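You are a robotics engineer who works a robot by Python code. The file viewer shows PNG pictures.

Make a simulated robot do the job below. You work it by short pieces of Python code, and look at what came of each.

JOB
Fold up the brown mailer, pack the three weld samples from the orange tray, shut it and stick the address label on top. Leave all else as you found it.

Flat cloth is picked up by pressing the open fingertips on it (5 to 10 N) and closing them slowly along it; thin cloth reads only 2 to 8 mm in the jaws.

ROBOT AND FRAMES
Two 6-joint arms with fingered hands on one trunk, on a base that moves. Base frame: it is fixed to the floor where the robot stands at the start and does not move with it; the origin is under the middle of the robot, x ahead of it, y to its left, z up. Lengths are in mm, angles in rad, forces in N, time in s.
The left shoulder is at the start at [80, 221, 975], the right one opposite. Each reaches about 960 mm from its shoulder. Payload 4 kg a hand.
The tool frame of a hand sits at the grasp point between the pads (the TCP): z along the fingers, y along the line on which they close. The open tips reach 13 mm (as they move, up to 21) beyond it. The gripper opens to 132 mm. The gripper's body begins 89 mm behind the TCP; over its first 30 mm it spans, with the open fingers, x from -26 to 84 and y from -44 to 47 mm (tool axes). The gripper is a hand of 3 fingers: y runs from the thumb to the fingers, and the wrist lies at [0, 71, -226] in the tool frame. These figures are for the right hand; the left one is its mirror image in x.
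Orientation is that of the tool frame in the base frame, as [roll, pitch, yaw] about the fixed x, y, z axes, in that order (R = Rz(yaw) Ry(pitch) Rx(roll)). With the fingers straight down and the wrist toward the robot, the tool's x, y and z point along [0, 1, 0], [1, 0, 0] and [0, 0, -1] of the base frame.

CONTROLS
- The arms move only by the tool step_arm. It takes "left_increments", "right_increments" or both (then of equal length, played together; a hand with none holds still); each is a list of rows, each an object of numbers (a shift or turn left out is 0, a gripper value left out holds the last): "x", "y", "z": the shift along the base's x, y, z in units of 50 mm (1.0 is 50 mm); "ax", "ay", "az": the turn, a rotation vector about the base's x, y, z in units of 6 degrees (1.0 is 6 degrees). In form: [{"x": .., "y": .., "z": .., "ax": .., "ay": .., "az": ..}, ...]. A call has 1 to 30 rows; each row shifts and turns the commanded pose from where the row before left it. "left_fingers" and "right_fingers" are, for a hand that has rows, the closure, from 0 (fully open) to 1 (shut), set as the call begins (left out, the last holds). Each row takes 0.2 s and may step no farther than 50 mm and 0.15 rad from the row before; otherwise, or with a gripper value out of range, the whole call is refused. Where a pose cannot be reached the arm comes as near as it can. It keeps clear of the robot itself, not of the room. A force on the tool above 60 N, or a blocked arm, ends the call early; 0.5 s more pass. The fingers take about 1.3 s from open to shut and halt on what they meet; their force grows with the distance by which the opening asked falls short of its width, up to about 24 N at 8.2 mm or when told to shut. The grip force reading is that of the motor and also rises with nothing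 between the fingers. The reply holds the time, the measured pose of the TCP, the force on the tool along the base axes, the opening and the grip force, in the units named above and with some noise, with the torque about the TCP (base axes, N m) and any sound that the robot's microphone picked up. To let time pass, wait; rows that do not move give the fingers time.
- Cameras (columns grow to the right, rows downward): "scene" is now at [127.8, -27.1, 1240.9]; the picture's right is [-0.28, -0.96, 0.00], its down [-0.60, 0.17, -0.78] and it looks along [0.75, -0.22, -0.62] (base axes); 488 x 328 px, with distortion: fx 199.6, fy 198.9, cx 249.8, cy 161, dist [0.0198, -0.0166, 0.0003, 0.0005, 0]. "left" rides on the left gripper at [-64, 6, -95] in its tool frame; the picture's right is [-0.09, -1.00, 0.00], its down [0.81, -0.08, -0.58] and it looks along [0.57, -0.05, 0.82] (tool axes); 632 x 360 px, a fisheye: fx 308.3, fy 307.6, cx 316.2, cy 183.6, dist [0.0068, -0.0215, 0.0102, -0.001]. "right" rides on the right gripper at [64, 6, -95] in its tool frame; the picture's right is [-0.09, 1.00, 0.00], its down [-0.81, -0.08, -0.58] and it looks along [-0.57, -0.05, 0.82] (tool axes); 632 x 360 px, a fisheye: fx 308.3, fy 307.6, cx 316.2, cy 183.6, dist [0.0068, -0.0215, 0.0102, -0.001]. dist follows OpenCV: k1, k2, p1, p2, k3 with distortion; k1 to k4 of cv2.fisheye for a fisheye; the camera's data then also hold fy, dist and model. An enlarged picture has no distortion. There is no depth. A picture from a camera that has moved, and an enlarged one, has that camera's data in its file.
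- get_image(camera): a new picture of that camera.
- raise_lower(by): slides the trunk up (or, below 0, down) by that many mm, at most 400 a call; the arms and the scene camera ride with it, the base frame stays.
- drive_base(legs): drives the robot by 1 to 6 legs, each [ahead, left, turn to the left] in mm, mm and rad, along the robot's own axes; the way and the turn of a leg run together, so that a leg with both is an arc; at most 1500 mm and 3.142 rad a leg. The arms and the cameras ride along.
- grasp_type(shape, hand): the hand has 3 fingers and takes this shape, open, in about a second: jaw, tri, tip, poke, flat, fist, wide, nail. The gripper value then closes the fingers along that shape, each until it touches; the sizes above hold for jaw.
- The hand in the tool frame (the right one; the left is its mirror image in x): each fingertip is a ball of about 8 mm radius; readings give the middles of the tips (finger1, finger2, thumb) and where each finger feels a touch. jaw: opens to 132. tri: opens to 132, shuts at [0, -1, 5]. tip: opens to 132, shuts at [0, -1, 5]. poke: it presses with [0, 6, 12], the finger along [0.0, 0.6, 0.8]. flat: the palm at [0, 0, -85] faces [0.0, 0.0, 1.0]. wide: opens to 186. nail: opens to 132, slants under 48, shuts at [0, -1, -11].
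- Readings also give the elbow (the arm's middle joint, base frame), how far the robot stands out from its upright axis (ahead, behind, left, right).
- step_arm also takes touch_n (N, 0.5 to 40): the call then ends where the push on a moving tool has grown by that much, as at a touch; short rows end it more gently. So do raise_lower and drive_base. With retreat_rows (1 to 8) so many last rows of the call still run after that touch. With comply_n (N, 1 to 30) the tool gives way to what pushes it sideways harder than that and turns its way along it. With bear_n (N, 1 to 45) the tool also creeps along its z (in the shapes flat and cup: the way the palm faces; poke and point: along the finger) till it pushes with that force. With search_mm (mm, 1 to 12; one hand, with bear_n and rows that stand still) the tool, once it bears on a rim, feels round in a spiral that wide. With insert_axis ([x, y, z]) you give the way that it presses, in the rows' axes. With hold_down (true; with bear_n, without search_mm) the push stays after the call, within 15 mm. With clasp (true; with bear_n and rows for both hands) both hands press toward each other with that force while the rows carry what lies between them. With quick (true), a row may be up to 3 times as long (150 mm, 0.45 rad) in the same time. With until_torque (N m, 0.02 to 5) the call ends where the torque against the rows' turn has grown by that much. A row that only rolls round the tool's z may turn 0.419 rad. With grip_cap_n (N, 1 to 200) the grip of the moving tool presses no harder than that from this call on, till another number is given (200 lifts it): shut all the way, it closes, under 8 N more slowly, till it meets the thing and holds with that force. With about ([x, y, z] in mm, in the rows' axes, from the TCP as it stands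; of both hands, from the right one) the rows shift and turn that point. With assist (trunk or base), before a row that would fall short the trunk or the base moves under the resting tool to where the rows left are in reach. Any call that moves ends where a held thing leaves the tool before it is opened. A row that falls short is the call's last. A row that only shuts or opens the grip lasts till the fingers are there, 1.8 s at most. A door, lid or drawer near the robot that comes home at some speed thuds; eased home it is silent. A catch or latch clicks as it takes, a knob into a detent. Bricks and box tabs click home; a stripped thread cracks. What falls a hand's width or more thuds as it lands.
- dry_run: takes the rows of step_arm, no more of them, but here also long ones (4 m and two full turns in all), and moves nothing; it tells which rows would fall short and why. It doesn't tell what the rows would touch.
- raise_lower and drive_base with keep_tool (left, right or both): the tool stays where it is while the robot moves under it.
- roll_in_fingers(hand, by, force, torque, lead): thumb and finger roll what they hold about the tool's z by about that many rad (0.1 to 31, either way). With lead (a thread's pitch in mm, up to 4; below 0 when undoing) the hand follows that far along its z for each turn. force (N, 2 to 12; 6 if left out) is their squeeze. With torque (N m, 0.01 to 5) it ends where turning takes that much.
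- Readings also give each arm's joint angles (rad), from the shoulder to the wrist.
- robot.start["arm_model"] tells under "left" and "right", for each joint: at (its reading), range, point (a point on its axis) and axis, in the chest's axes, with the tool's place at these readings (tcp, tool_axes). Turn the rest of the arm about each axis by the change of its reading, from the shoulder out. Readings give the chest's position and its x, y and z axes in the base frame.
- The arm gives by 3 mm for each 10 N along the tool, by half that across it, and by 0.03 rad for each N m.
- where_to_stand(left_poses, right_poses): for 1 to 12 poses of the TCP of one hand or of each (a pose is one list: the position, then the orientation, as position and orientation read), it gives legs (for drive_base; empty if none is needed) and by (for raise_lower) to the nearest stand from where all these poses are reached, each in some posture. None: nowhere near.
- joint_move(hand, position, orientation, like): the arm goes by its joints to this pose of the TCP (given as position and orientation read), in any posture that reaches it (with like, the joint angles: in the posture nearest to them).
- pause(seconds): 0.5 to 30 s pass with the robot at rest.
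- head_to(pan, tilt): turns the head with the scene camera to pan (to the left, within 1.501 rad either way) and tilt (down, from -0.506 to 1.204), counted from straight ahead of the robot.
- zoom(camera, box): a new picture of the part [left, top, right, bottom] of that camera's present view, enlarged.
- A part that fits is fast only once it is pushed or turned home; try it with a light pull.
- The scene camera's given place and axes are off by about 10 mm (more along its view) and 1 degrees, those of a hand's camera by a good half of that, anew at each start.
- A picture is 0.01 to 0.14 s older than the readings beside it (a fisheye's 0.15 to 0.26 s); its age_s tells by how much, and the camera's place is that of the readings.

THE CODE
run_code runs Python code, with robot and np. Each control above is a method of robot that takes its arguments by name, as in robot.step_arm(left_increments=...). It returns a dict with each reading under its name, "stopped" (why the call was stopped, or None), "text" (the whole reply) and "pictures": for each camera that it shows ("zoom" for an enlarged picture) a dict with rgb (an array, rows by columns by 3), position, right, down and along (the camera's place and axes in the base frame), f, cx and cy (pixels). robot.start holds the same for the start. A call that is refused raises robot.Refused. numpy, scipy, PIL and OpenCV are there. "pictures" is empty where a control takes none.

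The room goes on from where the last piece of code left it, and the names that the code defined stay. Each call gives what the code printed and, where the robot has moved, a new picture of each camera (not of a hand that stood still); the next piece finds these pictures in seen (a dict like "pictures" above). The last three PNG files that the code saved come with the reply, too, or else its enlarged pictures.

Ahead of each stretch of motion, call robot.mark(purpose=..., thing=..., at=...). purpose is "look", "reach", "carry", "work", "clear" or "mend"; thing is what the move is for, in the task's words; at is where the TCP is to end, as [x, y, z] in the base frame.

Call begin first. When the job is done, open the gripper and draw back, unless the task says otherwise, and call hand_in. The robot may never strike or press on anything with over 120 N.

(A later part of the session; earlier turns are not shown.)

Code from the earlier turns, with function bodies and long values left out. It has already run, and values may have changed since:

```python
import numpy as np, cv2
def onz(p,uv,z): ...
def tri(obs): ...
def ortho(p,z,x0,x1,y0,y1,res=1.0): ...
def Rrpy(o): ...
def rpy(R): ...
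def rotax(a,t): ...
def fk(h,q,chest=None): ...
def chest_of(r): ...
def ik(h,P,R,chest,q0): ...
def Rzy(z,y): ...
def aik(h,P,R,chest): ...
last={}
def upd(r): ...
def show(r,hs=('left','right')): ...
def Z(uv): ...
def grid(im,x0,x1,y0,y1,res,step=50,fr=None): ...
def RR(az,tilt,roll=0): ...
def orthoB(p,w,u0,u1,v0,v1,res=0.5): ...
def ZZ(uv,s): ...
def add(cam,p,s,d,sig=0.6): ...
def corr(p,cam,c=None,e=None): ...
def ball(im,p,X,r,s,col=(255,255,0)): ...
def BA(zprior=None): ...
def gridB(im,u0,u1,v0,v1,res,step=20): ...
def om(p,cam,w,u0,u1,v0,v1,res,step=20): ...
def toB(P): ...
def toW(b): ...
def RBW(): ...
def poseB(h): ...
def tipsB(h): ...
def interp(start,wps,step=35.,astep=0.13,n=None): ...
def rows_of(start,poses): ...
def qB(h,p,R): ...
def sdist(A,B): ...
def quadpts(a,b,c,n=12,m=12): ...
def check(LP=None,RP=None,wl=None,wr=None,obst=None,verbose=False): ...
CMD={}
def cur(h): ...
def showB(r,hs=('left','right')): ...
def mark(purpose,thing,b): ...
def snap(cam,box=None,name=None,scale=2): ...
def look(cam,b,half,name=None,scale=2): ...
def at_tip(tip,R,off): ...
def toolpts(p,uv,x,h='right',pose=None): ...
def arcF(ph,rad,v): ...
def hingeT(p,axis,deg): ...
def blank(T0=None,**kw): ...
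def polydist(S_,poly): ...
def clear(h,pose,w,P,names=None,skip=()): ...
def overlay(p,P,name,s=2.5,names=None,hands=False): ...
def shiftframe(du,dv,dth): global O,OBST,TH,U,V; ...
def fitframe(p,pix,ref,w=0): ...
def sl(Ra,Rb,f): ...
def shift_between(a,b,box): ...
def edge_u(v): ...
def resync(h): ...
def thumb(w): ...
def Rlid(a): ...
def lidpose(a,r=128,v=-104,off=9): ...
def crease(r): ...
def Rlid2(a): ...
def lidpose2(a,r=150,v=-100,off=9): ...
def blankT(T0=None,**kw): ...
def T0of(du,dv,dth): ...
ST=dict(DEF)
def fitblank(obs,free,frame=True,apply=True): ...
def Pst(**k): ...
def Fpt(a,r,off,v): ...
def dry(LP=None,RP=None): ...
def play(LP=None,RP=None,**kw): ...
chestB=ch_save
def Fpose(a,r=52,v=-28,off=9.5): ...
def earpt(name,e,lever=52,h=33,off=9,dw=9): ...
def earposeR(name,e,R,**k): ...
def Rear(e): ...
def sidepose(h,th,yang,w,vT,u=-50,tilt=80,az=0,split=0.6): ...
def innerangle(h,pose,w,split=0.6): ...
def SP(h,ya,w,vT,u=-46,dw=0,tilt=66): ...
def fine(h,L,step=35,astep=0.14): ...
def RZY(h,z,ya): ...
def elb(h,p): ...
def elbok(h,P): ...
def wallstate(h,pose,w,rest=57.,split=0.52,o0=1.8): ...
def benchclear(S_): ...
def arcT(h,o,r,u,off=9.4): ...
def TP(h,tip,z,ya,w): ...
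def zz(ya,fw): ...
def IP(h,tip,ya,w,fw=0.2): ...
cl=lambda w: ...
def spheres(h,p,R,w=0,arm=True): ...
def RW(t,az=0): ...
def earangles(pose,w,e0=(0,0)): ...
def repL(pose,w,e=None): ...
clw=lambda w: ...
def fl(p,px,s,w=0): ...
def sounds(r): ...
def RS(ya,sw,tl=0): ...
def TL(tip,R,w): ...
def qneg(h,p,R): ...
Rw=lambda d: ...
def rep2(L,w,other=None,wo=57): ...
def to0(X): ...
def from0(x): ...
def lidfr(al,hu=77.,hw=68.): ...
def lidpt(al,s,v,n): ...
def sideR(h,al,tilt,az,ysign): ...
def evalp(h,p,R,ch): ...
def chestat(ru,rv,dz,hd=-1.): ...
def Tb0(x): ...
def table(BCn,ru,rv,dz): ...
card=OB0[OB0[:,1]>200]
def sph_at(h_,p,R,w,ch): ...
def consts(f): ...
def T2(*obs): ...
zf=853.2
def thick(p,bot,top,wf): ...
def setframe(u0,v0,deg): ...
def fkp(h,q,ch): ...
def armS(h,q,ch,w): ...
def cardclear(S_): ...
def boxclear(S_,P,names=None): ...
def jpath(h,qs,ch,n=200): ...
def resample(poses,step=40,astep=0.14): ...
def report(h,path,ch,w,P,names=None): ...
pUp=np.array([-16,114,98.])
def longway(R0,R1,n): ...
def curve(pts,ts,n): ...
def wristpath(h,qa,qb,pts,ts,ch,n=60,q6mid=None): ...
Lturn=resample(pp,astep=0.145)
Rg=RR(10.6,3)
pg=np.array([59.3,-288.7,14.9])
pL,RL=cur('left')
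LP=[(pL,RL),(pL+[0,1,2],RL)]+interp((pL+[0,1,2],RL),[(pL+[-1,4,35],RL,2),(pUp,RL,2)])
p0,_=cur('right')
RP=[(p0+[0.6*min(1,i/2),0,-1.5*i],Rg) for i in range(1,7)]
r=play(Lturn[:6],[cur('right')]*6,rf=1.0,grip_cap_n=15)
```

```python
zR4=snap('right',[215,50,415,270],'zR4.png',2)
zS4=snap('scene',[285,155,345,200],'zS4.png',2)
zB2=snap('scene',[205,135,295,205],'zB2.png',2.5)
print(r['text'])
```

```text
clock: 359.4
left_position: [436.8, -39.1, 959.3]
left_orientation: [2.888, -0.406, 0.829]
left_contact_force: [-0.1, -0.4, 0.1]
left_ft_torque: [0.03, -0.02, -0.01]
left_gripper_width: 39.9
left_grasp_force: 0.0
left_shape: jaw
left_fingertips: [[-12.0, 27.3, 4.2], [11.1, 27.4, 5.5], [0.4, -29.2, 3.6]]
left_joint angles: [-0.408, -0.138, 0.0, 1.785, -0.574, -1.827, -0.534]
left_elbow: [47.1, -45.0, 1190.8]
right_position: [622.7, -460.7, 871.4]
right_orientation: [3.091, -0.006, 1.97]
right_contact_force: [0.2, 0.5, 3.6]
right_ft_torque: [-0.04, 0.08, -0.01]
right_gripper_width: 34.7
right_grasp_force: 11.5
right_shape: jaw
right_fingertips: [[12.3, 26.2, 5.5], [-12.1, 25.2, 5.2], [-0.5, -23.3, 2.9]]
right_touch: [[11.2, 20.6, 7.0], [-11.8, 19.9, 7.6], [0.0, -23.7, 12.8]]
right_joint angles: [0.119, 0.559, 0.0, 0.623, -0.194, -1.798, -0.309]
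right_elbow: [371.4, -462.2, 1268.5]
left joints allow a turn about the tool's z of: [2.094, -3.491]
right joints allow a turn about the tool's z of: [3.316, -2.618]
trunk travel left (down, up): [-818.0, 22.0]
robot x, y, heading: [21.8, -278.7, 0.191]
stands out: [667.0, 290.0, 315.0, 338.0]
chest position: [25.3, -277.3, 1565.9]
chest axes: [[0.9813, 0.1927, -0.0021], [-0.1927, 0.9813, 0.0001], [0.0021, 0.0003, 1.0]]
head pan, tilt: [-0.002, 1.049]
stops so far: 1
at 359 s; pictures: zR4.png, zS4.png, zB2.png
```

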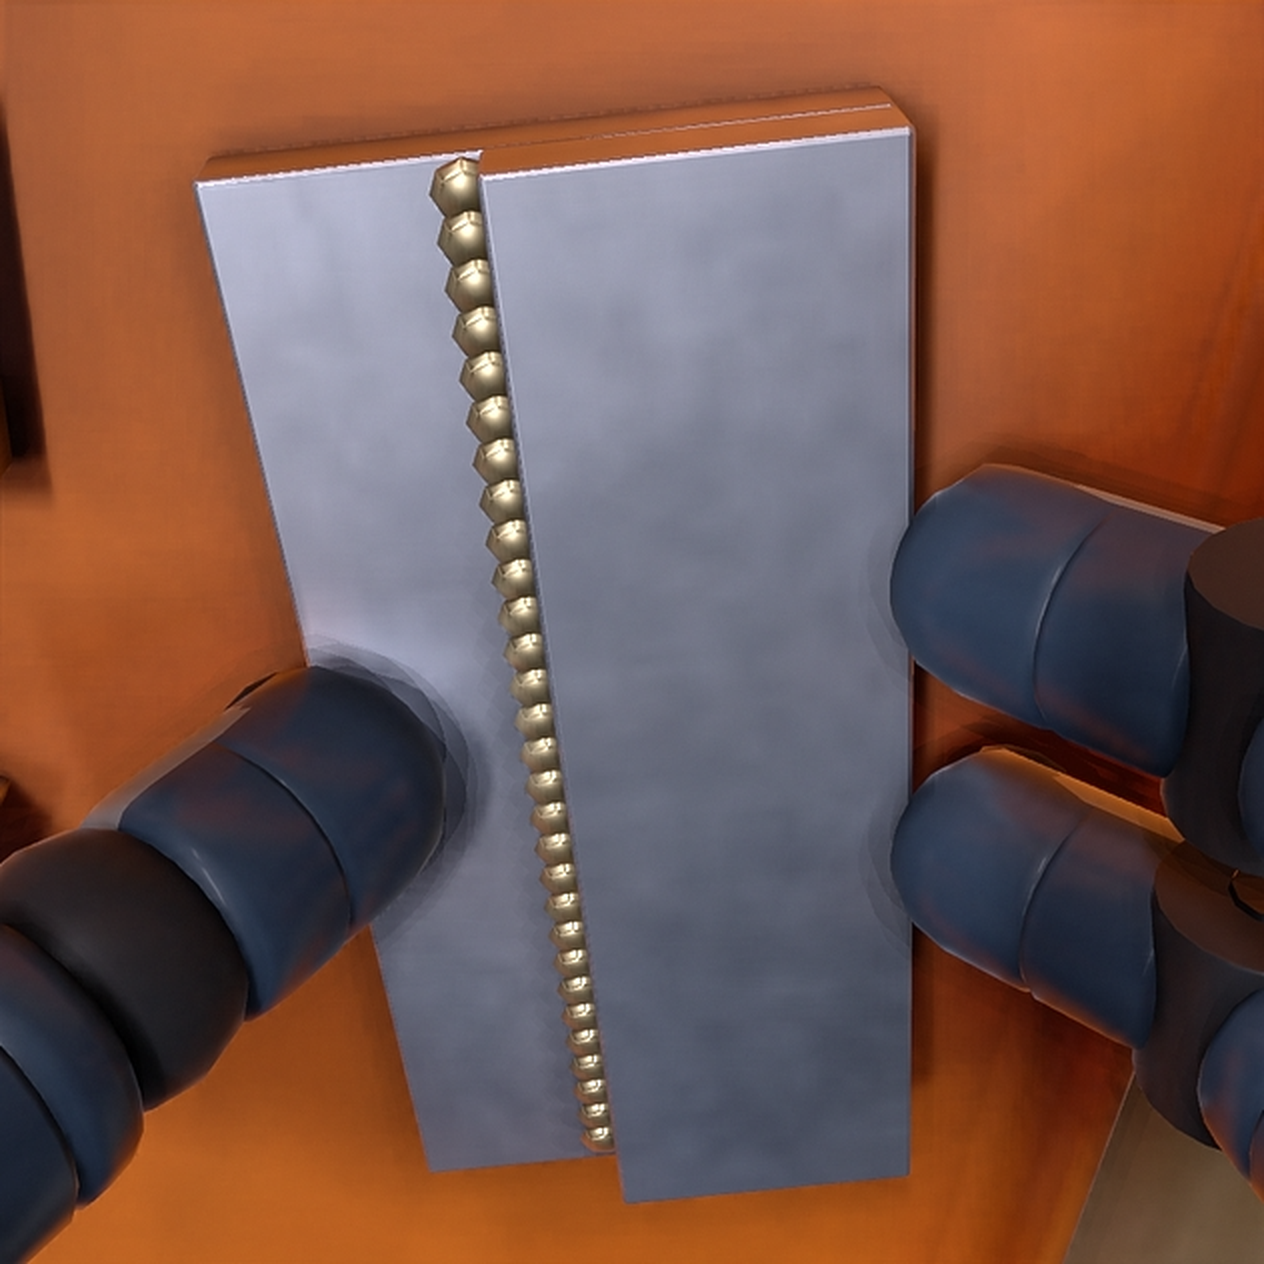

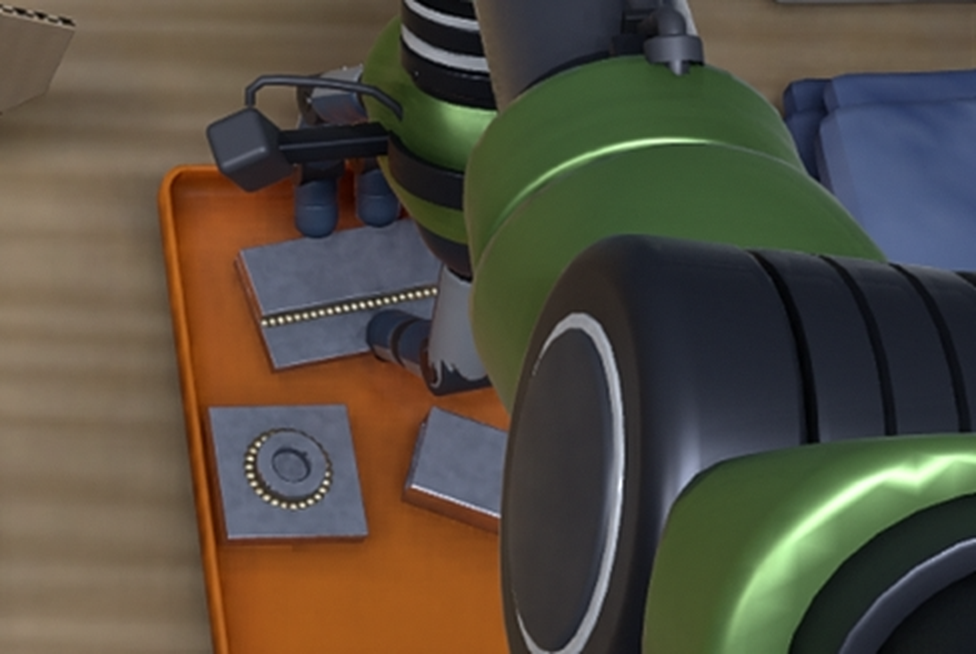

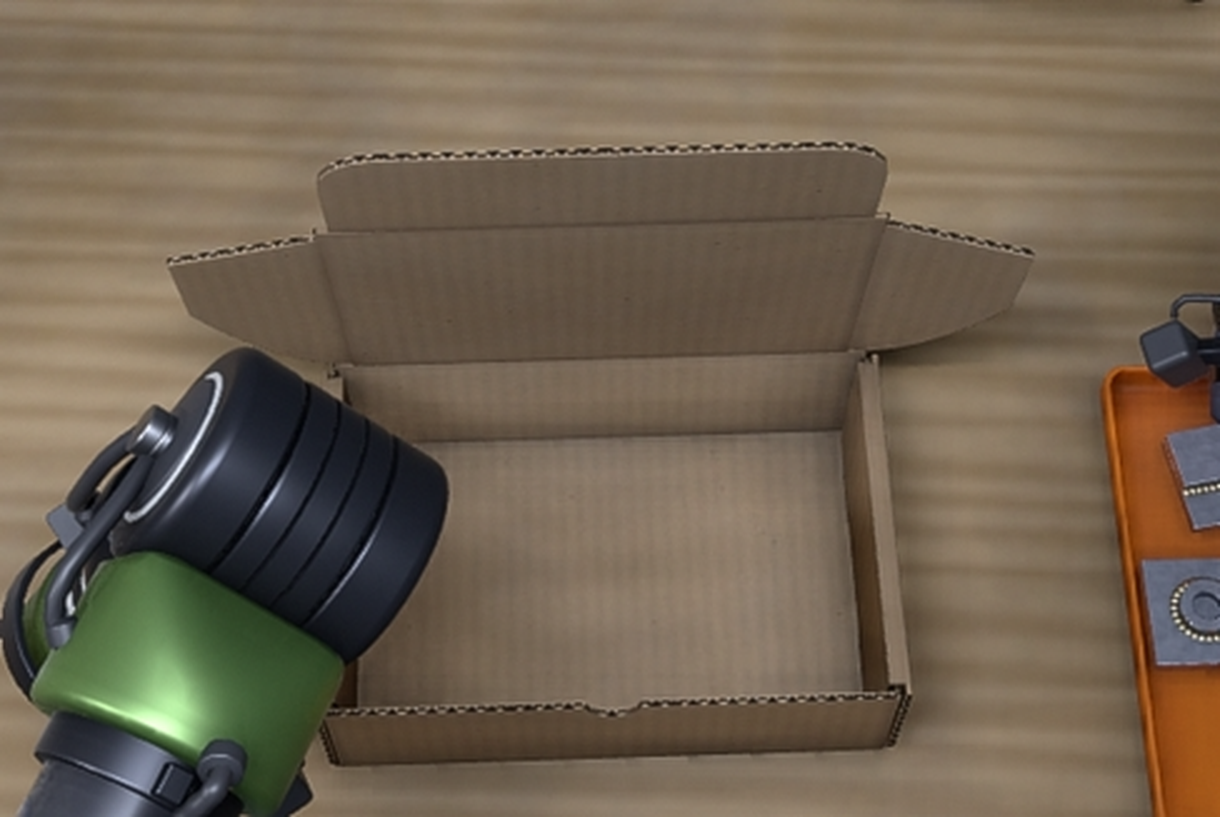

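```python
CMDW={h:(toW(CMD[h][0]),RBW()@CMD[h][1] if callable(RBW) else RBW@CMD[h][1]) for h in CMD}
RBWm=lambda: RBW() if callable(RBW) else RBW
LturnW=[(toW(p),RBWm()@R) for p,R in Lturn]
obs=[(zB2,2.5,[('lid',(288,104),(316,231)),('lid',(288,-104),(886,215)),('dL',(259,163.5),(166,263)),('dR',(259,-163.5),(1035,252)),('dR',(205,-163.5),(1014,302)),('dL',(205,163.5),(188,317)),('F',(-142,-112),(899,690)),('base',(-75,-115),(893,745)),('base',(-75,115),(331,765)),('B',(143,112),(336,368)),('B',(143,-112),(870,352))])]
fitblank(obs,['lid','dL','dR'],apply=False)
for nm,a,w in [('NL',(196,183),6.5),('NR',(430,1171),6.5),('FL',(911,128),12.3),('FR',(909,1175),12.3),('stL',(483,176),12.3),('stR',(624,1202),12.3)]:
    print(nm,toB(onz(zR4,ZZ(a,2),zf+w)).round(1))
```

```text
frame [6.1 2.8 1.7] {'lid': 11.5, 'dL': -0.6, 'dR': 4.6} resid mm [0.9, 0.3, 1.1, 0.5, 1.8, 1.4, 1.2, 2.2, 3.1, 1.4, 3.1]
NL [[  30.8 -253.     6.5]]
NR [[  48.7 -343.8    6.5]]
FL [[  75.  -244.2   12.3]]
FR [[  93.2 -335.6   12.3]]
stL [[  49.2 -249.5   12.3]]
stR [[  66.9 -340.7   12.3]]
at 359 s; pictures: none, as the robot has not moved
```

```python
def RL_(az,tilt,lean): return RR(az,tilt)@rotax([0,1,0],-np.radians(lean))
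Rg=RL_(101.2,0.7,5); pg=np.array([68.6,-293,15.5])
print(Rg[:,2])
resync('right'); p0,R0=cur('right')
RP1=[(p0+[-1,0,1],R0),(p0+[-1.5,0,9],R0),(p0+[0,0,21],Rw(4)@R0)]
RP2=interp(RP1[-1],[(np.array([66,-292,42.]),RL_(60,2,3)),(np.array([68,-293,37.]),Rg),(pg+[0,0,12],Rg,2)],astep=0.145)
ch=chestB(); report('right',RP2[::3]+[(pg,Rg)],ch,104,Pst(lid=11),['dR','lid','tuck','oR'])
print(len(RP2),dry(Lturn[6:9+len(RP2)],RP1+RP2))
mark('mend','weld sample (lap joint)',pg)
r=play(Lturn[6:9],RP1,rf=cl(48),quiet=True)
n2=len(RP2)
r=play(Lturn[9:9+n2],RP2,rf=cl(103))
iL=9+n2
zR5=snap('right',None,'zR5.png',2)
```

```text
[ 0.08313194  0.02886737 -0.99612035]
0 [  62. -291.   39.] z [ 0.05  0.02 -1.  ] m 0.16 [ 0.1   0.5   0.78 -0.31 -1.85 -0.5 ] dR 48.8 card 595 low 24
1 [  65. -291.   41.] z [ 0.06  0.01 -1.  ] m 0.26 [ 0.05  0.43  0.9  -0.5  -1.75 -0.83] dR 62.2 card 572 low 26
2 [  66. -292.   41.] z [ 0.07  0.01 -1.  ] m 0.43 [ 0.03  0.33  1.04 -0.64 -1.58 -1.15] dR 46.0 card 560 low 27
3 [  68. -293.   38.] z [ 0.08  0.02 -1.  ] m 0.69 [ 0.03  0.24  1.17 -0.69 -1.32 -1.49] dR 41.4 card 562 low 25
4 [  69. -293.   28.] z [ 0.08  0.03 -1.  ] m 0.81 [ 0.03  0.22  1.16 -0.7  -1.2  -1.58] dR 36.6 card 566 low 14
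5 [  69. -293.   16.] z [ 0.08  0.03 -1.  ] m 0.84 [ 0.03  0.23  1.11 -0.71 -1.17 -1.56] dR 28.4 card 565 low 2
13 True
L [-38.7, 211.0, 133.8] z [0.48, 0.18, -0.86] y [0.22, 0.92, 0.32] F [-0.3, -1.0, -0.6] w 39.9 g 0.1 tips [[-20.5, 232.9, 143.8], [-39.5, 241.1, 133.3], [-43.6, 184.9, 121.3]]
R [70.1, -292.1, 28.2] z [0.08, 0.03, -1.0] y [-0.19, 0.98, 0.01] F [0.5, 0.3, 0.4] w 104.3 g 0.1 tips [[46.8, -236.7, 22.1], [70.7, -232.3, 24.3], [82.2, -351.4, 23.3]]
at 364 s; pictures: scene, right, left, zR5.png
```

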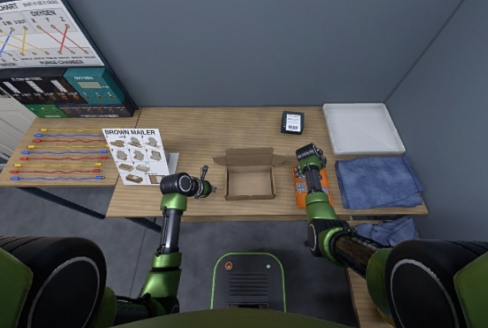

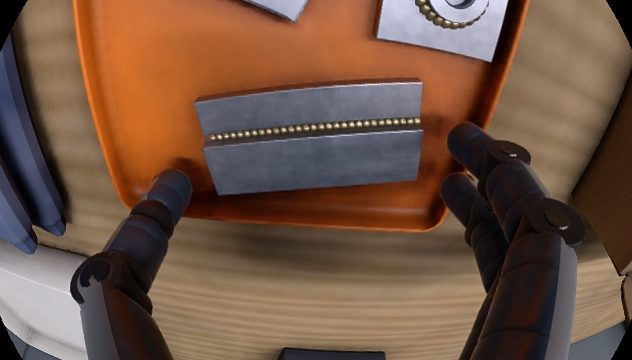

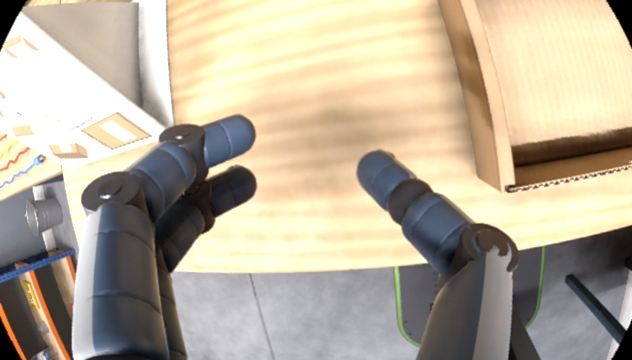

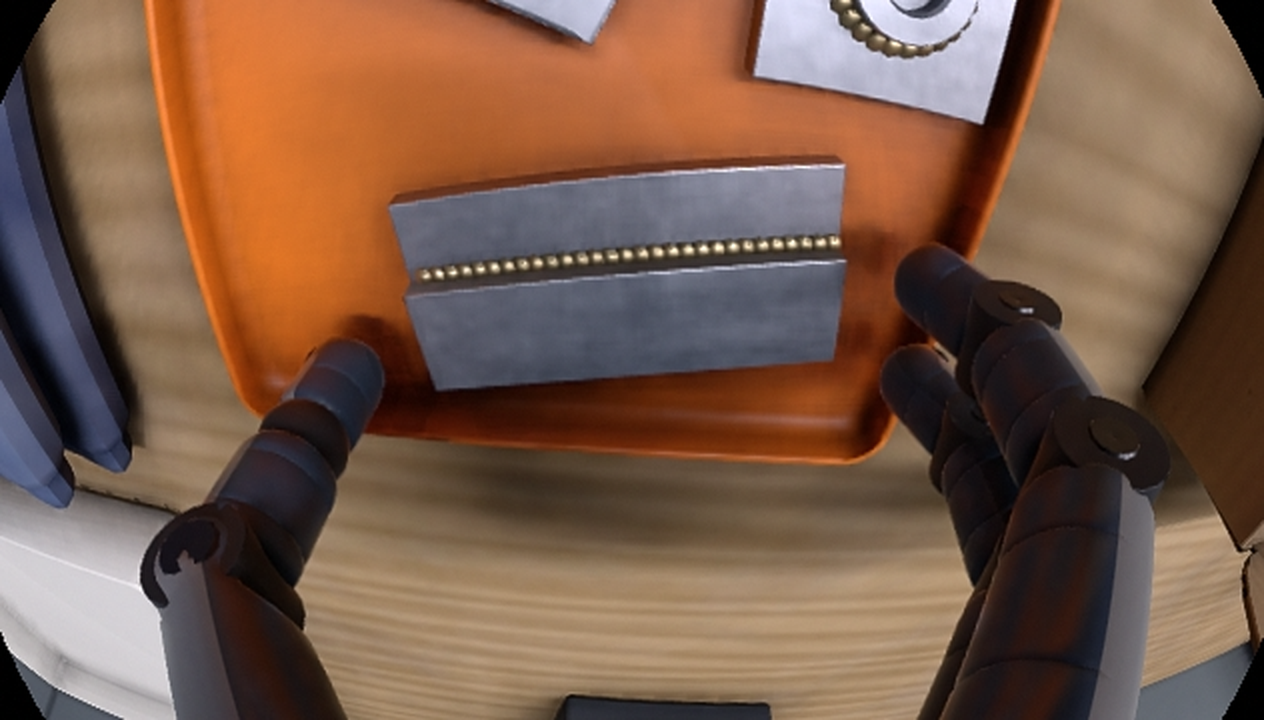

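```python
def tcp_of(p,cam):
    # TCP pose (B) belonging to a raw camera pose
    return None
pw=corr(seen['right'],'right')
for nm,a,w in [('NL',(422.3,82.5),6.5),('NR',(195,103),6.5),('FL',(416.5,180),12.3),('FR',(218,194.5),12.3),('stL',(423,130.5),12.3),('stR',(202.5,148),12.3)]:
    print(nm,toB(onz(zR5,a,zf+w)).round(1))
for a in [(500,100),(516,50),(440,215)]: print('rim',toB(onz(zR5,a,zf+14)).round(1))
print(toB(zR5['position']).round(1), (poseB('right')[0]+poseB('right')[1]@np.array([64,3.6,-96.5])).round(1), cur('right')[0])
```

```text
NL [[  31.1 -254.     6.5]]
NR [[  48.9 -343.3    6.5]]
FL [[  75.1 -245.    12.3]]
FR [[  92.7 -335.4   12.3]]
stL [[  49.5 -250.2   12.3]]
stR [[  66.9 -340.    12.3]]
rim [[  28.8 -220.7   14. ]]
rim [[   6.5 -221.5   14. ]]
rim [[  94.9 -225.2   14. ]]
[  -4.5 -301.6  117.2] [  -1.3 -303.9  118.7] [  68.6 -293.    27.5]
at 364 s; pictures: none, as the robot has not moved
```

```python
p0,R0=cur('right')
mark('reach','weld sample (lap joint)',pg)
RP=[(p0+[0.2,-1.0,-4],R0),(p0+[0.4,-1.8,-7.5],R0)]+[(p0+[0.4,-1.8,-7.5-1.5*i],R0) for i in range(1,7)]
r=play(None,RP,touch_n=2.5)
print(cur('right')[0])
if poseB('right')[0][2]<19:
    r=play(Lturn[iL:iL+6],[cur('right')]*6,rf=1.0,grip_cap_n=18); iL+=6
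    print(last['right_fingertips'],r.get('right_touch'))
```

```text
STOPPED: stopped in row 8 (right hand): the force on the tool changed by as much as was asked; the commanded pose now lies on the row's line, as far along as the tool got
R [67.6, -293.3, 15.6] z [0.08, 0.03, -1.0] y [-0.19, 0.98, 0.02] F [-0.6, 0.0, 0.4] w 104.3 g 0.1 tips [[45.0, -236.7, 9.8], [68.2, -233.5, 11.8], [79.7, -352.6, 10.6]]
  | stopped in row 8 (right hand): the force on the tool changed by as much as was asked; the commanded pose now lies on the row's line, as far along as the tool got
[  67.61134305 -293.29841669   15.62305551]
L [-24.4, 215.6, 151.0] z [0.28, -0.07, -0.96] y [-0.4, 0.9, -0.18] F [0.1, 0.1, -0.7] w 39.9 g 0.0 tips [[-23.6, 245.1, 144.8], [-43.4, 235.1, 138.3], [-12.1, 189.0, 152.8]]
R [67.4, -292.1, 16.2] z [0.08, 0.03, -1.0] y [-0.19, 0.98, 0.02] F [-0.1, 0.4, -0.4] w 82.2 g 17.8 tips [[45.9, -244.6, 11.2], [70.1, -239.5, 12.9], [76.6, -340.5, 11.7]]
  | right_touch: [[11.8, 46.9, 6.4], [-10.8, 45.8, 4.8], [0.4, -43.2, 4.1]]
[[12.3, 50.7, 4.8], [-12.5, 51.0, 5.2], [0.6, -49.3, 3.7]] [[11.8, 46.9, 6.4], [-10.8, 45.8, 4.8], [0.4, -43.2, 4.1]]
at 368 s; pictures: scene, right, left
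```

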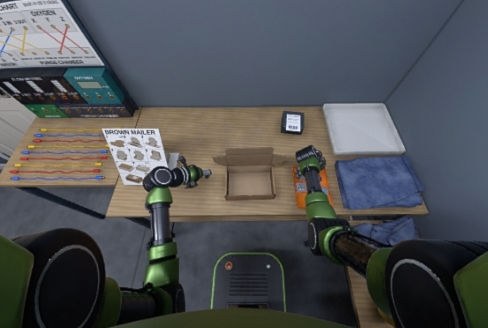

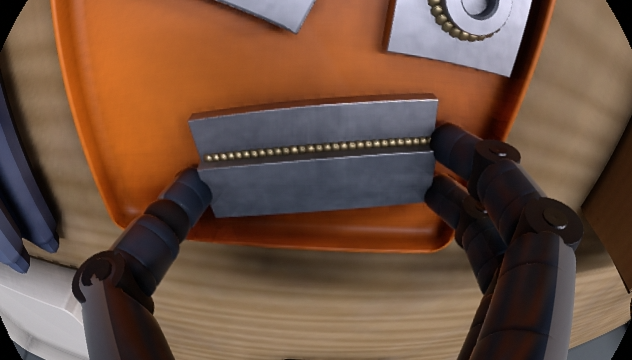

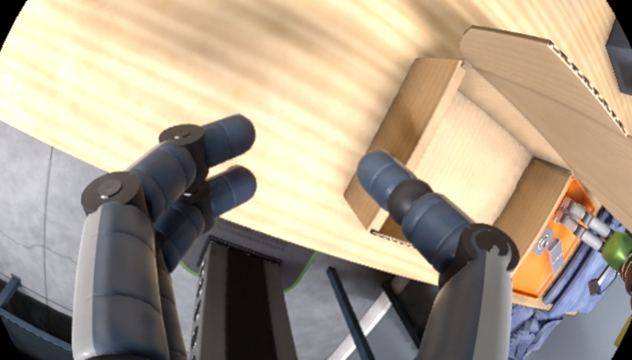

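```python
zL1=snap('left',[335,10,625,300],'zL1.png',2)
zB3=snap('scene',[205,135,295,205],'zB3.png',2.5)
```

```text
at 368 s; pictures: zL1.png, zB3.png
```

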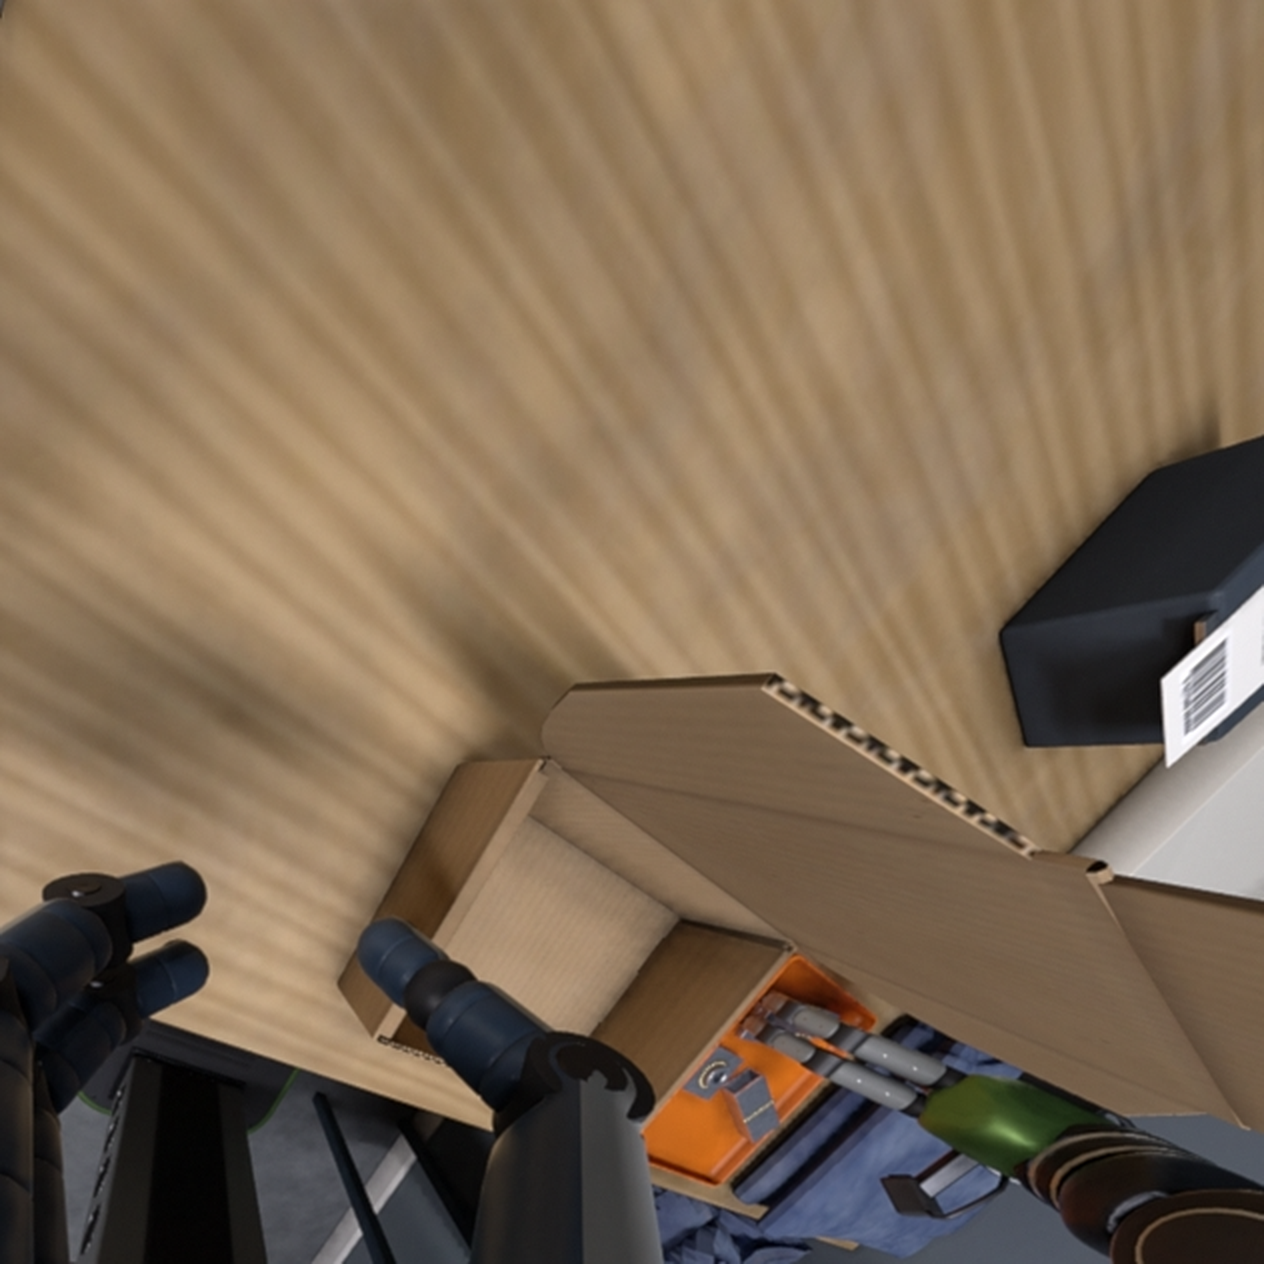

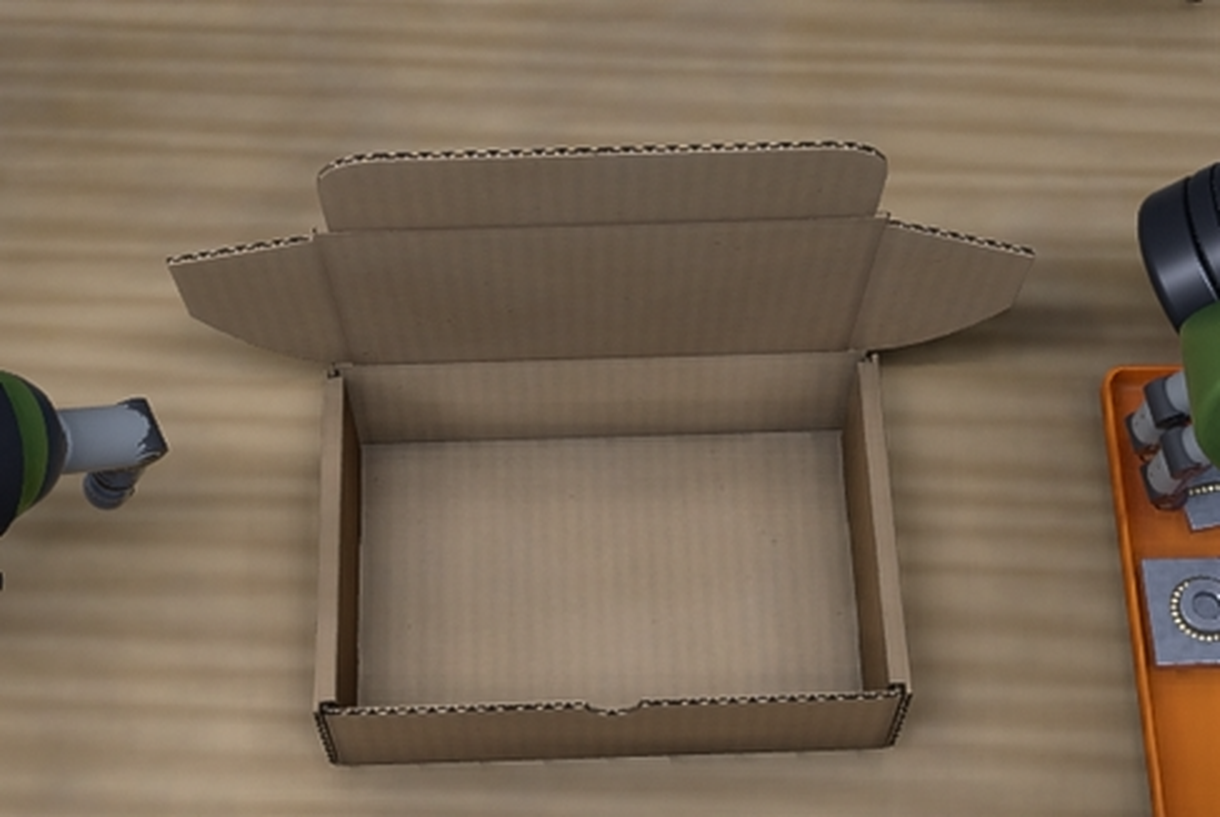

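```python
for nm,a,b in [('BLtop',(548,761),(334,369)),('FLtop',(380,1040),(322,712)),('floorBR',(679,920),(840,431)),('lidTL',(1100,876),(316,231)),('dLtip',(770,682),(166,263)),('dL205',(575,688),(188,317)),('lidTR',(1246,1124),(886,215)),('BRtop',(792,946),(868,352))]:
    r_=tri([(zL1,ZZ(a,2)),(zB3,ZZ(b,2.5))]); print(nm,toB(r_[0]).round(1),np.round(r_[1],1))
for nm,a,w in [('BLbot',(458,765),-1.7),('FLbot',(338,985),-1.7),('floorBR',(679,920),1.5)]: print(nm,toB(onz(zL1,ZZ(a,2),zf+w)).round(1))
for nm,a,w in [('floorBR',(840,431),1.5),('floorBL',(361,444),1.5),('FRbot',(893,745),-1.7),('FLbot',(331,765),-1.7)]: print(nm,toB(onz(zB3,ZZ(a,2.5),zf+w)).round(1))
```

```text
BLtop [ 81.2 118.3  65.1] [1. 1.]
FLtop [-71.4 114.6  67. ] [1.2 1.2]
floorBR [  81.6 -102.3    0.7] [0.6 0.6]
lidTL [ 61.6 109.6 210.8] [0.8 0.8]
dLtip [ 64.8 169.2 183. ] [0.9 0.9]
dL205 [ 71.7 169.5 130.3] [1.8 1.8]
lidTR [ 69.5 -99.6 208.7] [1.8 1.8]
BRtop [  87.5 -108.7   65.4] [0.8 0.8]
BLbot [[ 79.1 122.2  -1.7]]
FLbot [[-71.2 116.2  -1.7]]
floorBR [[  81.9 -101.6    1.5]]
floorBR [[  80.5 -102.1    1.5]]
floorBL [[ 75.5 112.4   1.5]]
FRbot [[ -64.5 -116.4   -1.7]]
FLbot [[-71.4 118.8  -1.7]]
at 368 s; pictures: none, as the robot has not moved
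```

```python
SW={'pipe':(toW([-10.5,-251.7,0]),12+1.1),'tube':(toW([-20.5,-338,0]),12-22)}
shiftframe(6,3,1.6); ST.update(B=88.5,lid=9,dL=0,dR=3)
cardB=Tb0(card); P0=Pst(); ch=chestB()
Lturn=[(toB(p),RBWm().T@R) for p,R in LturnW]
print(np.round(P0['lid'],1)); print(cur('right')[0],cur('left')[0],iL,len(Lturn))
p0,R0=cur('right')
Rput=RL_(97,0.7,8); pput=np.array([36,22,17.])
wps=[(p0+[0,0,8],R0,1),(p0+[-5,0,35],R0,2),(np.array([25,-262,92.]),Rput),(np.array([16,-180,110.]),Rput),(np.array([16,-50,110.]),Rput),(np.array([22,12,98.]),Rput),(np.array([30,22,60.]),Rput),(pput+[-1,0,9],Rput,2)]
RP=interp((p0,R0),wps,step=42)
report('right',RP+[(pput,Rput)],ch,88,P0,['lid','tuck','dR','dL','B','F','iL','iR','bR','bL','oR'])
```

```text
[[  76.  -104.    67.1]
 [  57.1 -104.   210.8]
 [  57.1  104.   210.8]
 [  76.   104.    67.1]]
[  53.31418436 -297.90318406   15.62305551] [-25.05971124 212.04674992 150.74545309] 28 41
0 [  53. -298.   24.] z [ 0.08  0.03 -1.  ] m 0.82 [ 0.04  0.22  1.15 -0.7  -1.19 -1.58] dR 40.6 card 566 low 11
1 [  51. -298.   37.] z [ 0.08  0.03 -1.  ] m 0.78 [ 0.04  0.2   1.22 -0.68 -1.23 -1.61] dR 50.6 card 568 low 24
2 [  48. -298.   51.] z [ 0.08  0.03 -1.  ] m 0.74 [ 0.04  0.18  1.28 -0.67 -1.26 -1.64] dR 61.3 card 570 low 38
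3 [  37. -280.   71.] z [ 0.11  0.03 -0.99] m 0.67 [-0.    0.12  1.42 -0.67 -1.34 -1.62] dR 62.2 card 557 low 58
4 [  25. -262.   92.] z [ 0.14  0.03 -0.99] m 0.59 [-0.04  0.07  1.54 -0.67 -1.42 -1.6 ] dR 50.4 card 546 low 78
5 [  22. -235.   98.] z [ 0.14  0.03 -0.99] m 0.53 [-0.11  0.06  1.56 -0.68 -1.47 -1.56] dR 35.2 card 522 low 84
6 [  19. -207.  104.] z [ 0.14  0.03 -0.99] m 0.48 [-0.18  0.06  1.58 -0.69 -1.53 -1.52] dR 31.0 card 498 low 90
7 [  16. -180.  110.] z [ 0.14  0.03 -0.99] m 0.42 [-0.25  0.07  1.59 -0.7  -1.59 -1.48] oR 32.4 card 475 low 96
8 [  16. -148.  110.] z [ 0.14  0.03 -0.99] m 0.38 [-0.32  0.09  1.57 -0.7  -1.63 -1.41] tuck 24.0 card 445 low 96
9 [  16. -115.  110.] z [ 0.14  0.03 -0.99] m 0.33 [-0.4   0.12  1.53 -0.7  -1.67 -1.35] tuck 15.8 card 415 low 96
10 [ 16. -82. 110.] z [ 0.14  0.03 -0.99] m 0.30 [-0.47  0.15  1.49 -0.7  -1.71 -1.3 ] tuck 15.0 card 386 low 96
11 [ 16. -50. 110.] z [ 0.14  0.03 -0.99] m 0.26 [-0.53  0.19  1.44 -0.69 -1.74 -1.24] tuck 14.9 card 357 low 96
12 [ 19. -19. 104.] z [ 0.14  0.03 -0.99] m 0.25 [-0.59  0.24  1.35 -0.69 -1.75 -1.17] tuck 12.0 card 327 low 90
13 [22. 12. 98.] z [ 0.14  0.03 -0.99] m 0.26 [-0.64  0.3   1.25 -0.67 -1.75 -1.1 ] tuck 9.7 card 298 low 84
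14 [30. 22. 60.] z [ 0.14  0.03 -0.99] m 0.36 [-0.65  0.36  1.04 -0.66 -1.64 -1.01] tuck -4.3 card 277 low 46
15 [32. 22. 43.] z [ 0.14  0.03 -0.99] m 0.42 [-0.64  0.39  0.95 -0.66 -1.59 -0.97] tuck -7.9 card 272 low 29
16 [35. 22. 26.] z [ 0.14  0.03 -0.99] m 0.48 [-0.64  0.43  0.84 -0.66 -1.53 -0.93] tuck -8.3 card 268 low 12
17 [36. 22. 17.] z [ 0.14  0.03 -0.99] m 0.51 [-0.64  0.45  0.78 -0.66 -1.5  -0.9 ] tuck -8.1 card 265 low 3
at 368 s; pictures: none, as the robot has not moved
```

```python
m,q=evalp('right',pput,Rput,ch); S_=armS('right',q,ch,88); d=polydist(S_,P0['tuck']); i=np.argsort(d)[:6]
print(np.c_[S_[i],d[i]].round(1)); print(P0['tuck'].round(1)); print(np.round(fk('right',q,ch)[2],0))
print(((spheres('right',pput,Rput,88,False)[:,:3]-pput)@Rput).round(0)[-8:],spheres('right',pput,Rput,88,False)[-8:,3])
```

```text
[[ -3.3  84.9 241.2  64.   -8.1]
 [ -3.1  84.6 240.8  50.    5.8]
 [  3.2  62.8 214.2  44.    8.9]
 [  3.5  64.4 210.9  44.    9.1]
 [  9.6  41.7 187.3  42.   11. ]
 [ 10.2  44.1 181.   44.   11.5]]
[[  57.1 -100.   210.8]
 [  51.3 -100.   254.5]
 [  49.6  -93.   267.3]
 [  49.   -80.   272.3]
 [  49.    80.   272.3]
 [  49.6   93.   267.3]
 [  51.3  100.   254.5]
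 [  57.1  100.   210.8]]
[[-422. -199.  816.]
 [-422. -199.  713.]
 [-382. -172.  611.]
 [-259.  -89.  391.]
 [-184.  -38.  319.]
 [  -3.   85.  241.]
 [  10.   41.  187.]]
[[  -0.   18. -114.]
 [  -0.   18. -130.]
 [  70.    6. -102.]
 [  45.    6. -120.]
 [  -0.    5. -150.]
 [  -0.   26. -172.]
 [  -0.   48. -199.]
 [  -0.   71. -226.]] [29. 29. 19. 13. 36. 42. 44. 64.]
at 368 s; pictures: none, as the robot has not moved
```

```python
Rput=RL_(103,2,10); pput=np.array([36,-24,17.])
wps=[(p0+[0,0,8],R0,1),(p0+[-5,0,35],R0,2),(np.array([25,-262,92.]),Rput),(np.array([14,-190,110.]),Rput),(np.array([14,-80,110.]),Rput),(np.array([18,-35,102.]),Rput),(np.array([28,-24,62.]),Rput),(pput+[-1,0,8],Rput,2)]
RP=interp((p0,R0),wps,step=42)
NM=['lid','tuck','dR','dL','B','F','iL','iR','bR','bL','oR']
report('right',RP+[(pput,Rput)],ch,88,P0,NM)
print(boxclear(armS('right',evalp('right',pput,Rput,ch)[1],ch,99),P0,NM))
for nm,p,R,w in [('tube',[-8,50,17],RL_(90,4,3),38),('tube',[-8,50,100],RL_(90,4,3),38),('pipe',[-24,-38,16],RL_(-90,1,0),56),('pipe',[-28,-38,105],RL_(-90,1,0),56)]:
    m,q=evalp('right',np.array(p,float),R,ch); print(nm,round(m,2),np.round(q,2),boxclear(armS('right',q,ch,w),P0,NM))
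```

```text
0 [  53. -298.   24.] z [ 0.08  0.03 -1.  ] m 0.82 [ 0.04  0.22  1.15 -0.7  -1.19 -1.58] dR 40.6 card 566 low 11
1 [  51. -298.   37.] z [ 0.08  0.03 -1.  ] m 0.78 [ 0.04  0.2   1.22 -0.68 -1.23 -1.61] dR 50.6 card 568 low 24
2 [  48. -298.   51.] z [ 0.08  0.03 -1.  ] m 0.74 [ 0.04  0.18  1.28 -0.67 -1.26 -1.64] dR 61.3 card 570 low 38
3 [  37. -280.   71.] z [ 0.12  0.05 -0.99] m 0.71 [ 0.01  0.1   1.44 -0.64 -1.29 -1.67] dR 64.1 card 564 low 58
4 [  25. -262.   92.] z [ 0.16  0.07 -0.98] m 0.69 [-0.02  0.04  1.58 -0.62 -1.32 -1.69] dR 54.8 card 561 low 78
5 [  20. -226.  101.] z [ 0.16  0.07 -0.98] m 0.61 [-0.11  0.02  1.62 -0.64 -1.4  -1.63] dR 40.6 card 530 low 87
6 [  14. -190.  110.] z [ 0.16  0.07 -0.98] m 0.53 [-0.2   0.02  1.65 -0.65 -1.47 -1.57] oR 39.1 card 499 low 96
7 [  14. -153.  110.] z [ 0.16  0.07 -0.98] m 0.48 [-0.29  0.04  1.63 -0.67 -1.53 -1.5 ] iR 28.1 card 466 low 96
8 [  14. -117.  110.] z [ 0.16  0.07 -0.98] m 0.43 [-0.38  0.07  1.6  -0.68 -1.58 -1.43] tuck 25.5 card 432 low 96
9 [ 14. -80. 110.] z [ 0.16  0.07 -0.98] m 0.38 [-0.46  0.1   1.55 -0.68 -1.62 -1.36] tuck 24.0 card 400 low 96
10 [ 16. -58. 106.] z [ 0.16  0.07 -0.98] m 0.37 [-0.51  0.13  1.5  -0.68 -1.64 -1.31] tuck 22.0 card 378 low 92
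11 [ 18. -35. 102.] z [ 0.16  0.07 -0.98] m 0.36 [-0.55  0.17  1.44 -0.68 -1.65 -1.27] tuck 20.2 card 357 low 88
12 [ 23. -30.  82.] z [ 0.16  0.07 -0.98] m 0.41 [-0.56  0.19  1.35 -0.68 -1.6  -1.22] tuck 17.9 card 345 low 68
13 [ 28. -24.  62.] z [ 0.16  0.07 -0.98] m 0.46 [-0.56  0.23  1.25 -0.68 -1.55 -1.17] tuck 10.6 card 334 low 48
14 [ 32. -24.  44.] z [ 0.16  0.07 -0.98] m 0.51 [-0.56  0.25  1.16 -0.68 -1.5  -1.13] tuck 5.9 card 329 low 30
15 [ 35. -24.  25.] z [ 0.16  0.07 -0.98] m 0.57 [-0.55  0.28  1.07 -0.69 -1.44 -1.09] tuck 4.7 card 324 low 11
16 [ 36. -24.  17.] z [ 0.16  0.07 -0.98] m 0.59 [-0.55  0.29  1.02 -0.69 -1.42 -1.08] tuck 4.7 card 322 low 3
{'lid': 13.4, 'tuck': 4.7, 'dR': 33.2, 'dL': 49.3, 'B': 16.7, 'F': 27.6, 'iL': 67.6, 'iR': 19.2, 'bR': 18.8, 'bL': 70.9, 'oR': 24.4}
tube 0.38 [-0.69  0.43  0.    0.83 -0.52 -1.63 -0.84] {'lid': 20.5, 'tuck': 7.4, 'dR': 119.7, 'dL': 25.1, 'B': 62.0, 'F': 30.5, 'iL': 10.8, 'iR': 100.4, 'bR': 99.8, 'bL': 9.9, 'oR': 105.6}
tube 0.12 [-0.69  0.34  0.    1.21 -0.55 -1.88 -0.99] {'lid': 41.7, 'tuck': 21.6, 'dR': 117.1, 'dL': 53.8, 'B': 69.7, 'F': 54.8, 'iL': 35.6, 'iR': 121.7, 'bR': 121.2, 'bL': 35.3, 'oR': 127.1}
pipe 0.73 [-0.28  0.11  0.    1.27  0.69 -1.28  1.63] {'lid': 4.2, 'tuck': 12.4, 'dR': 27.4, 'dL': 122.2, 'B': 39.9, 'F': 27.4, 'iL': 90.3, 'iR': 15.3, 'bR': 14.5, 'bL': 89.5, 'oR': 20.5}
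pipe 0.52 [-0.28  0.06  0.    1.59  0.66 -1.49  1.81] {'lid': -3.5, 'tuck': -3.4, 'dR': 44.4, 'dL': 121.6, 'B': 90.0, 'F': 40.9, 'iL': 108.3, 'iR': 39.3, 'bR': 39.1, 'bL': 107.5, 'oR': 44.4}
at 368 s; pictures: none, as the robot has not moved
```

```python
mark('carry','weld sample (lap joint)',pput)
r=play(Lturn[iL:],RP); iL=len(Lturn)
print(last['right_fingertips'],r.get('right_touch'),last['left_joint angles'])
```

```text
L [62.4, 199.4, 186.8] z [0.16, -0.95, -0.25] y [-0.99, -0.14, -0.08] F [-0.7, -0.2, 0.1] w 39.9 g 0.1 tips [[36.7, 194.6, 172.0], [35.8, 187.3, 193.9], [91.8, 200.1, 188.7]]
R [36.2, -26.3, 24.5] z [0.17, 0.07, -0.98] y [-0.22, 0.98, 0.03] F [0.2, -0.1, -2.5] w 82.1 g 17.4 tips [[14.1, 20.9, 19.3], [37.9, 26.5, 23.4], [47.1, -74.2, 19.1]]
  | right_touch: [[9.6, 45.5, 5.4], [-11.3, 45.8, 5.7], [0.3, -43.9, 4.6]]
[[12.3, 50.7, 4.8], [-12.5, 51.0, 5.2], [0.6, -49.3, 3.7]] [[9.6, 45.5, 5.4], [-11.3, 45.8, 5.7], [0.3, -43.9, 4.6]] [0.471, 0.065, 0.0, 1.316, 1.51, -1.112, 2.768]
at 372 s; pictures: scene, right, left
```

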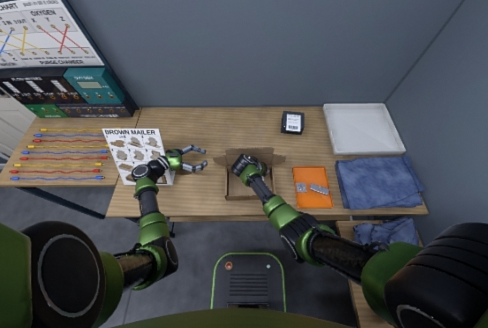

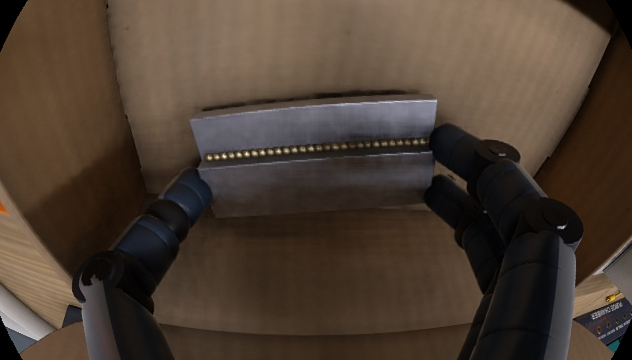

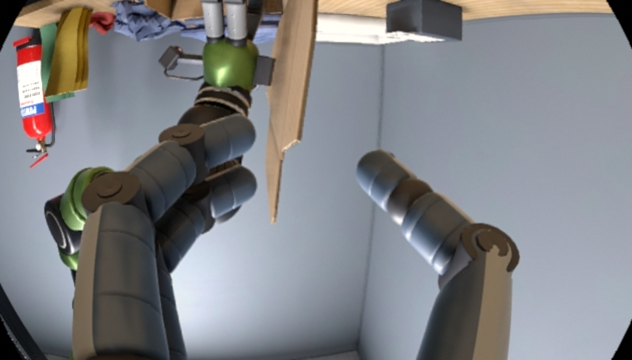

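```python
zL2=snap('left',[170,0,370,230],'zL2.png',2)
zB4=snap('scene',[205,135,295,205],'zB4.png',2.5)
```

```text
at 372 s; pictures: zL2.png, zB4.png
```

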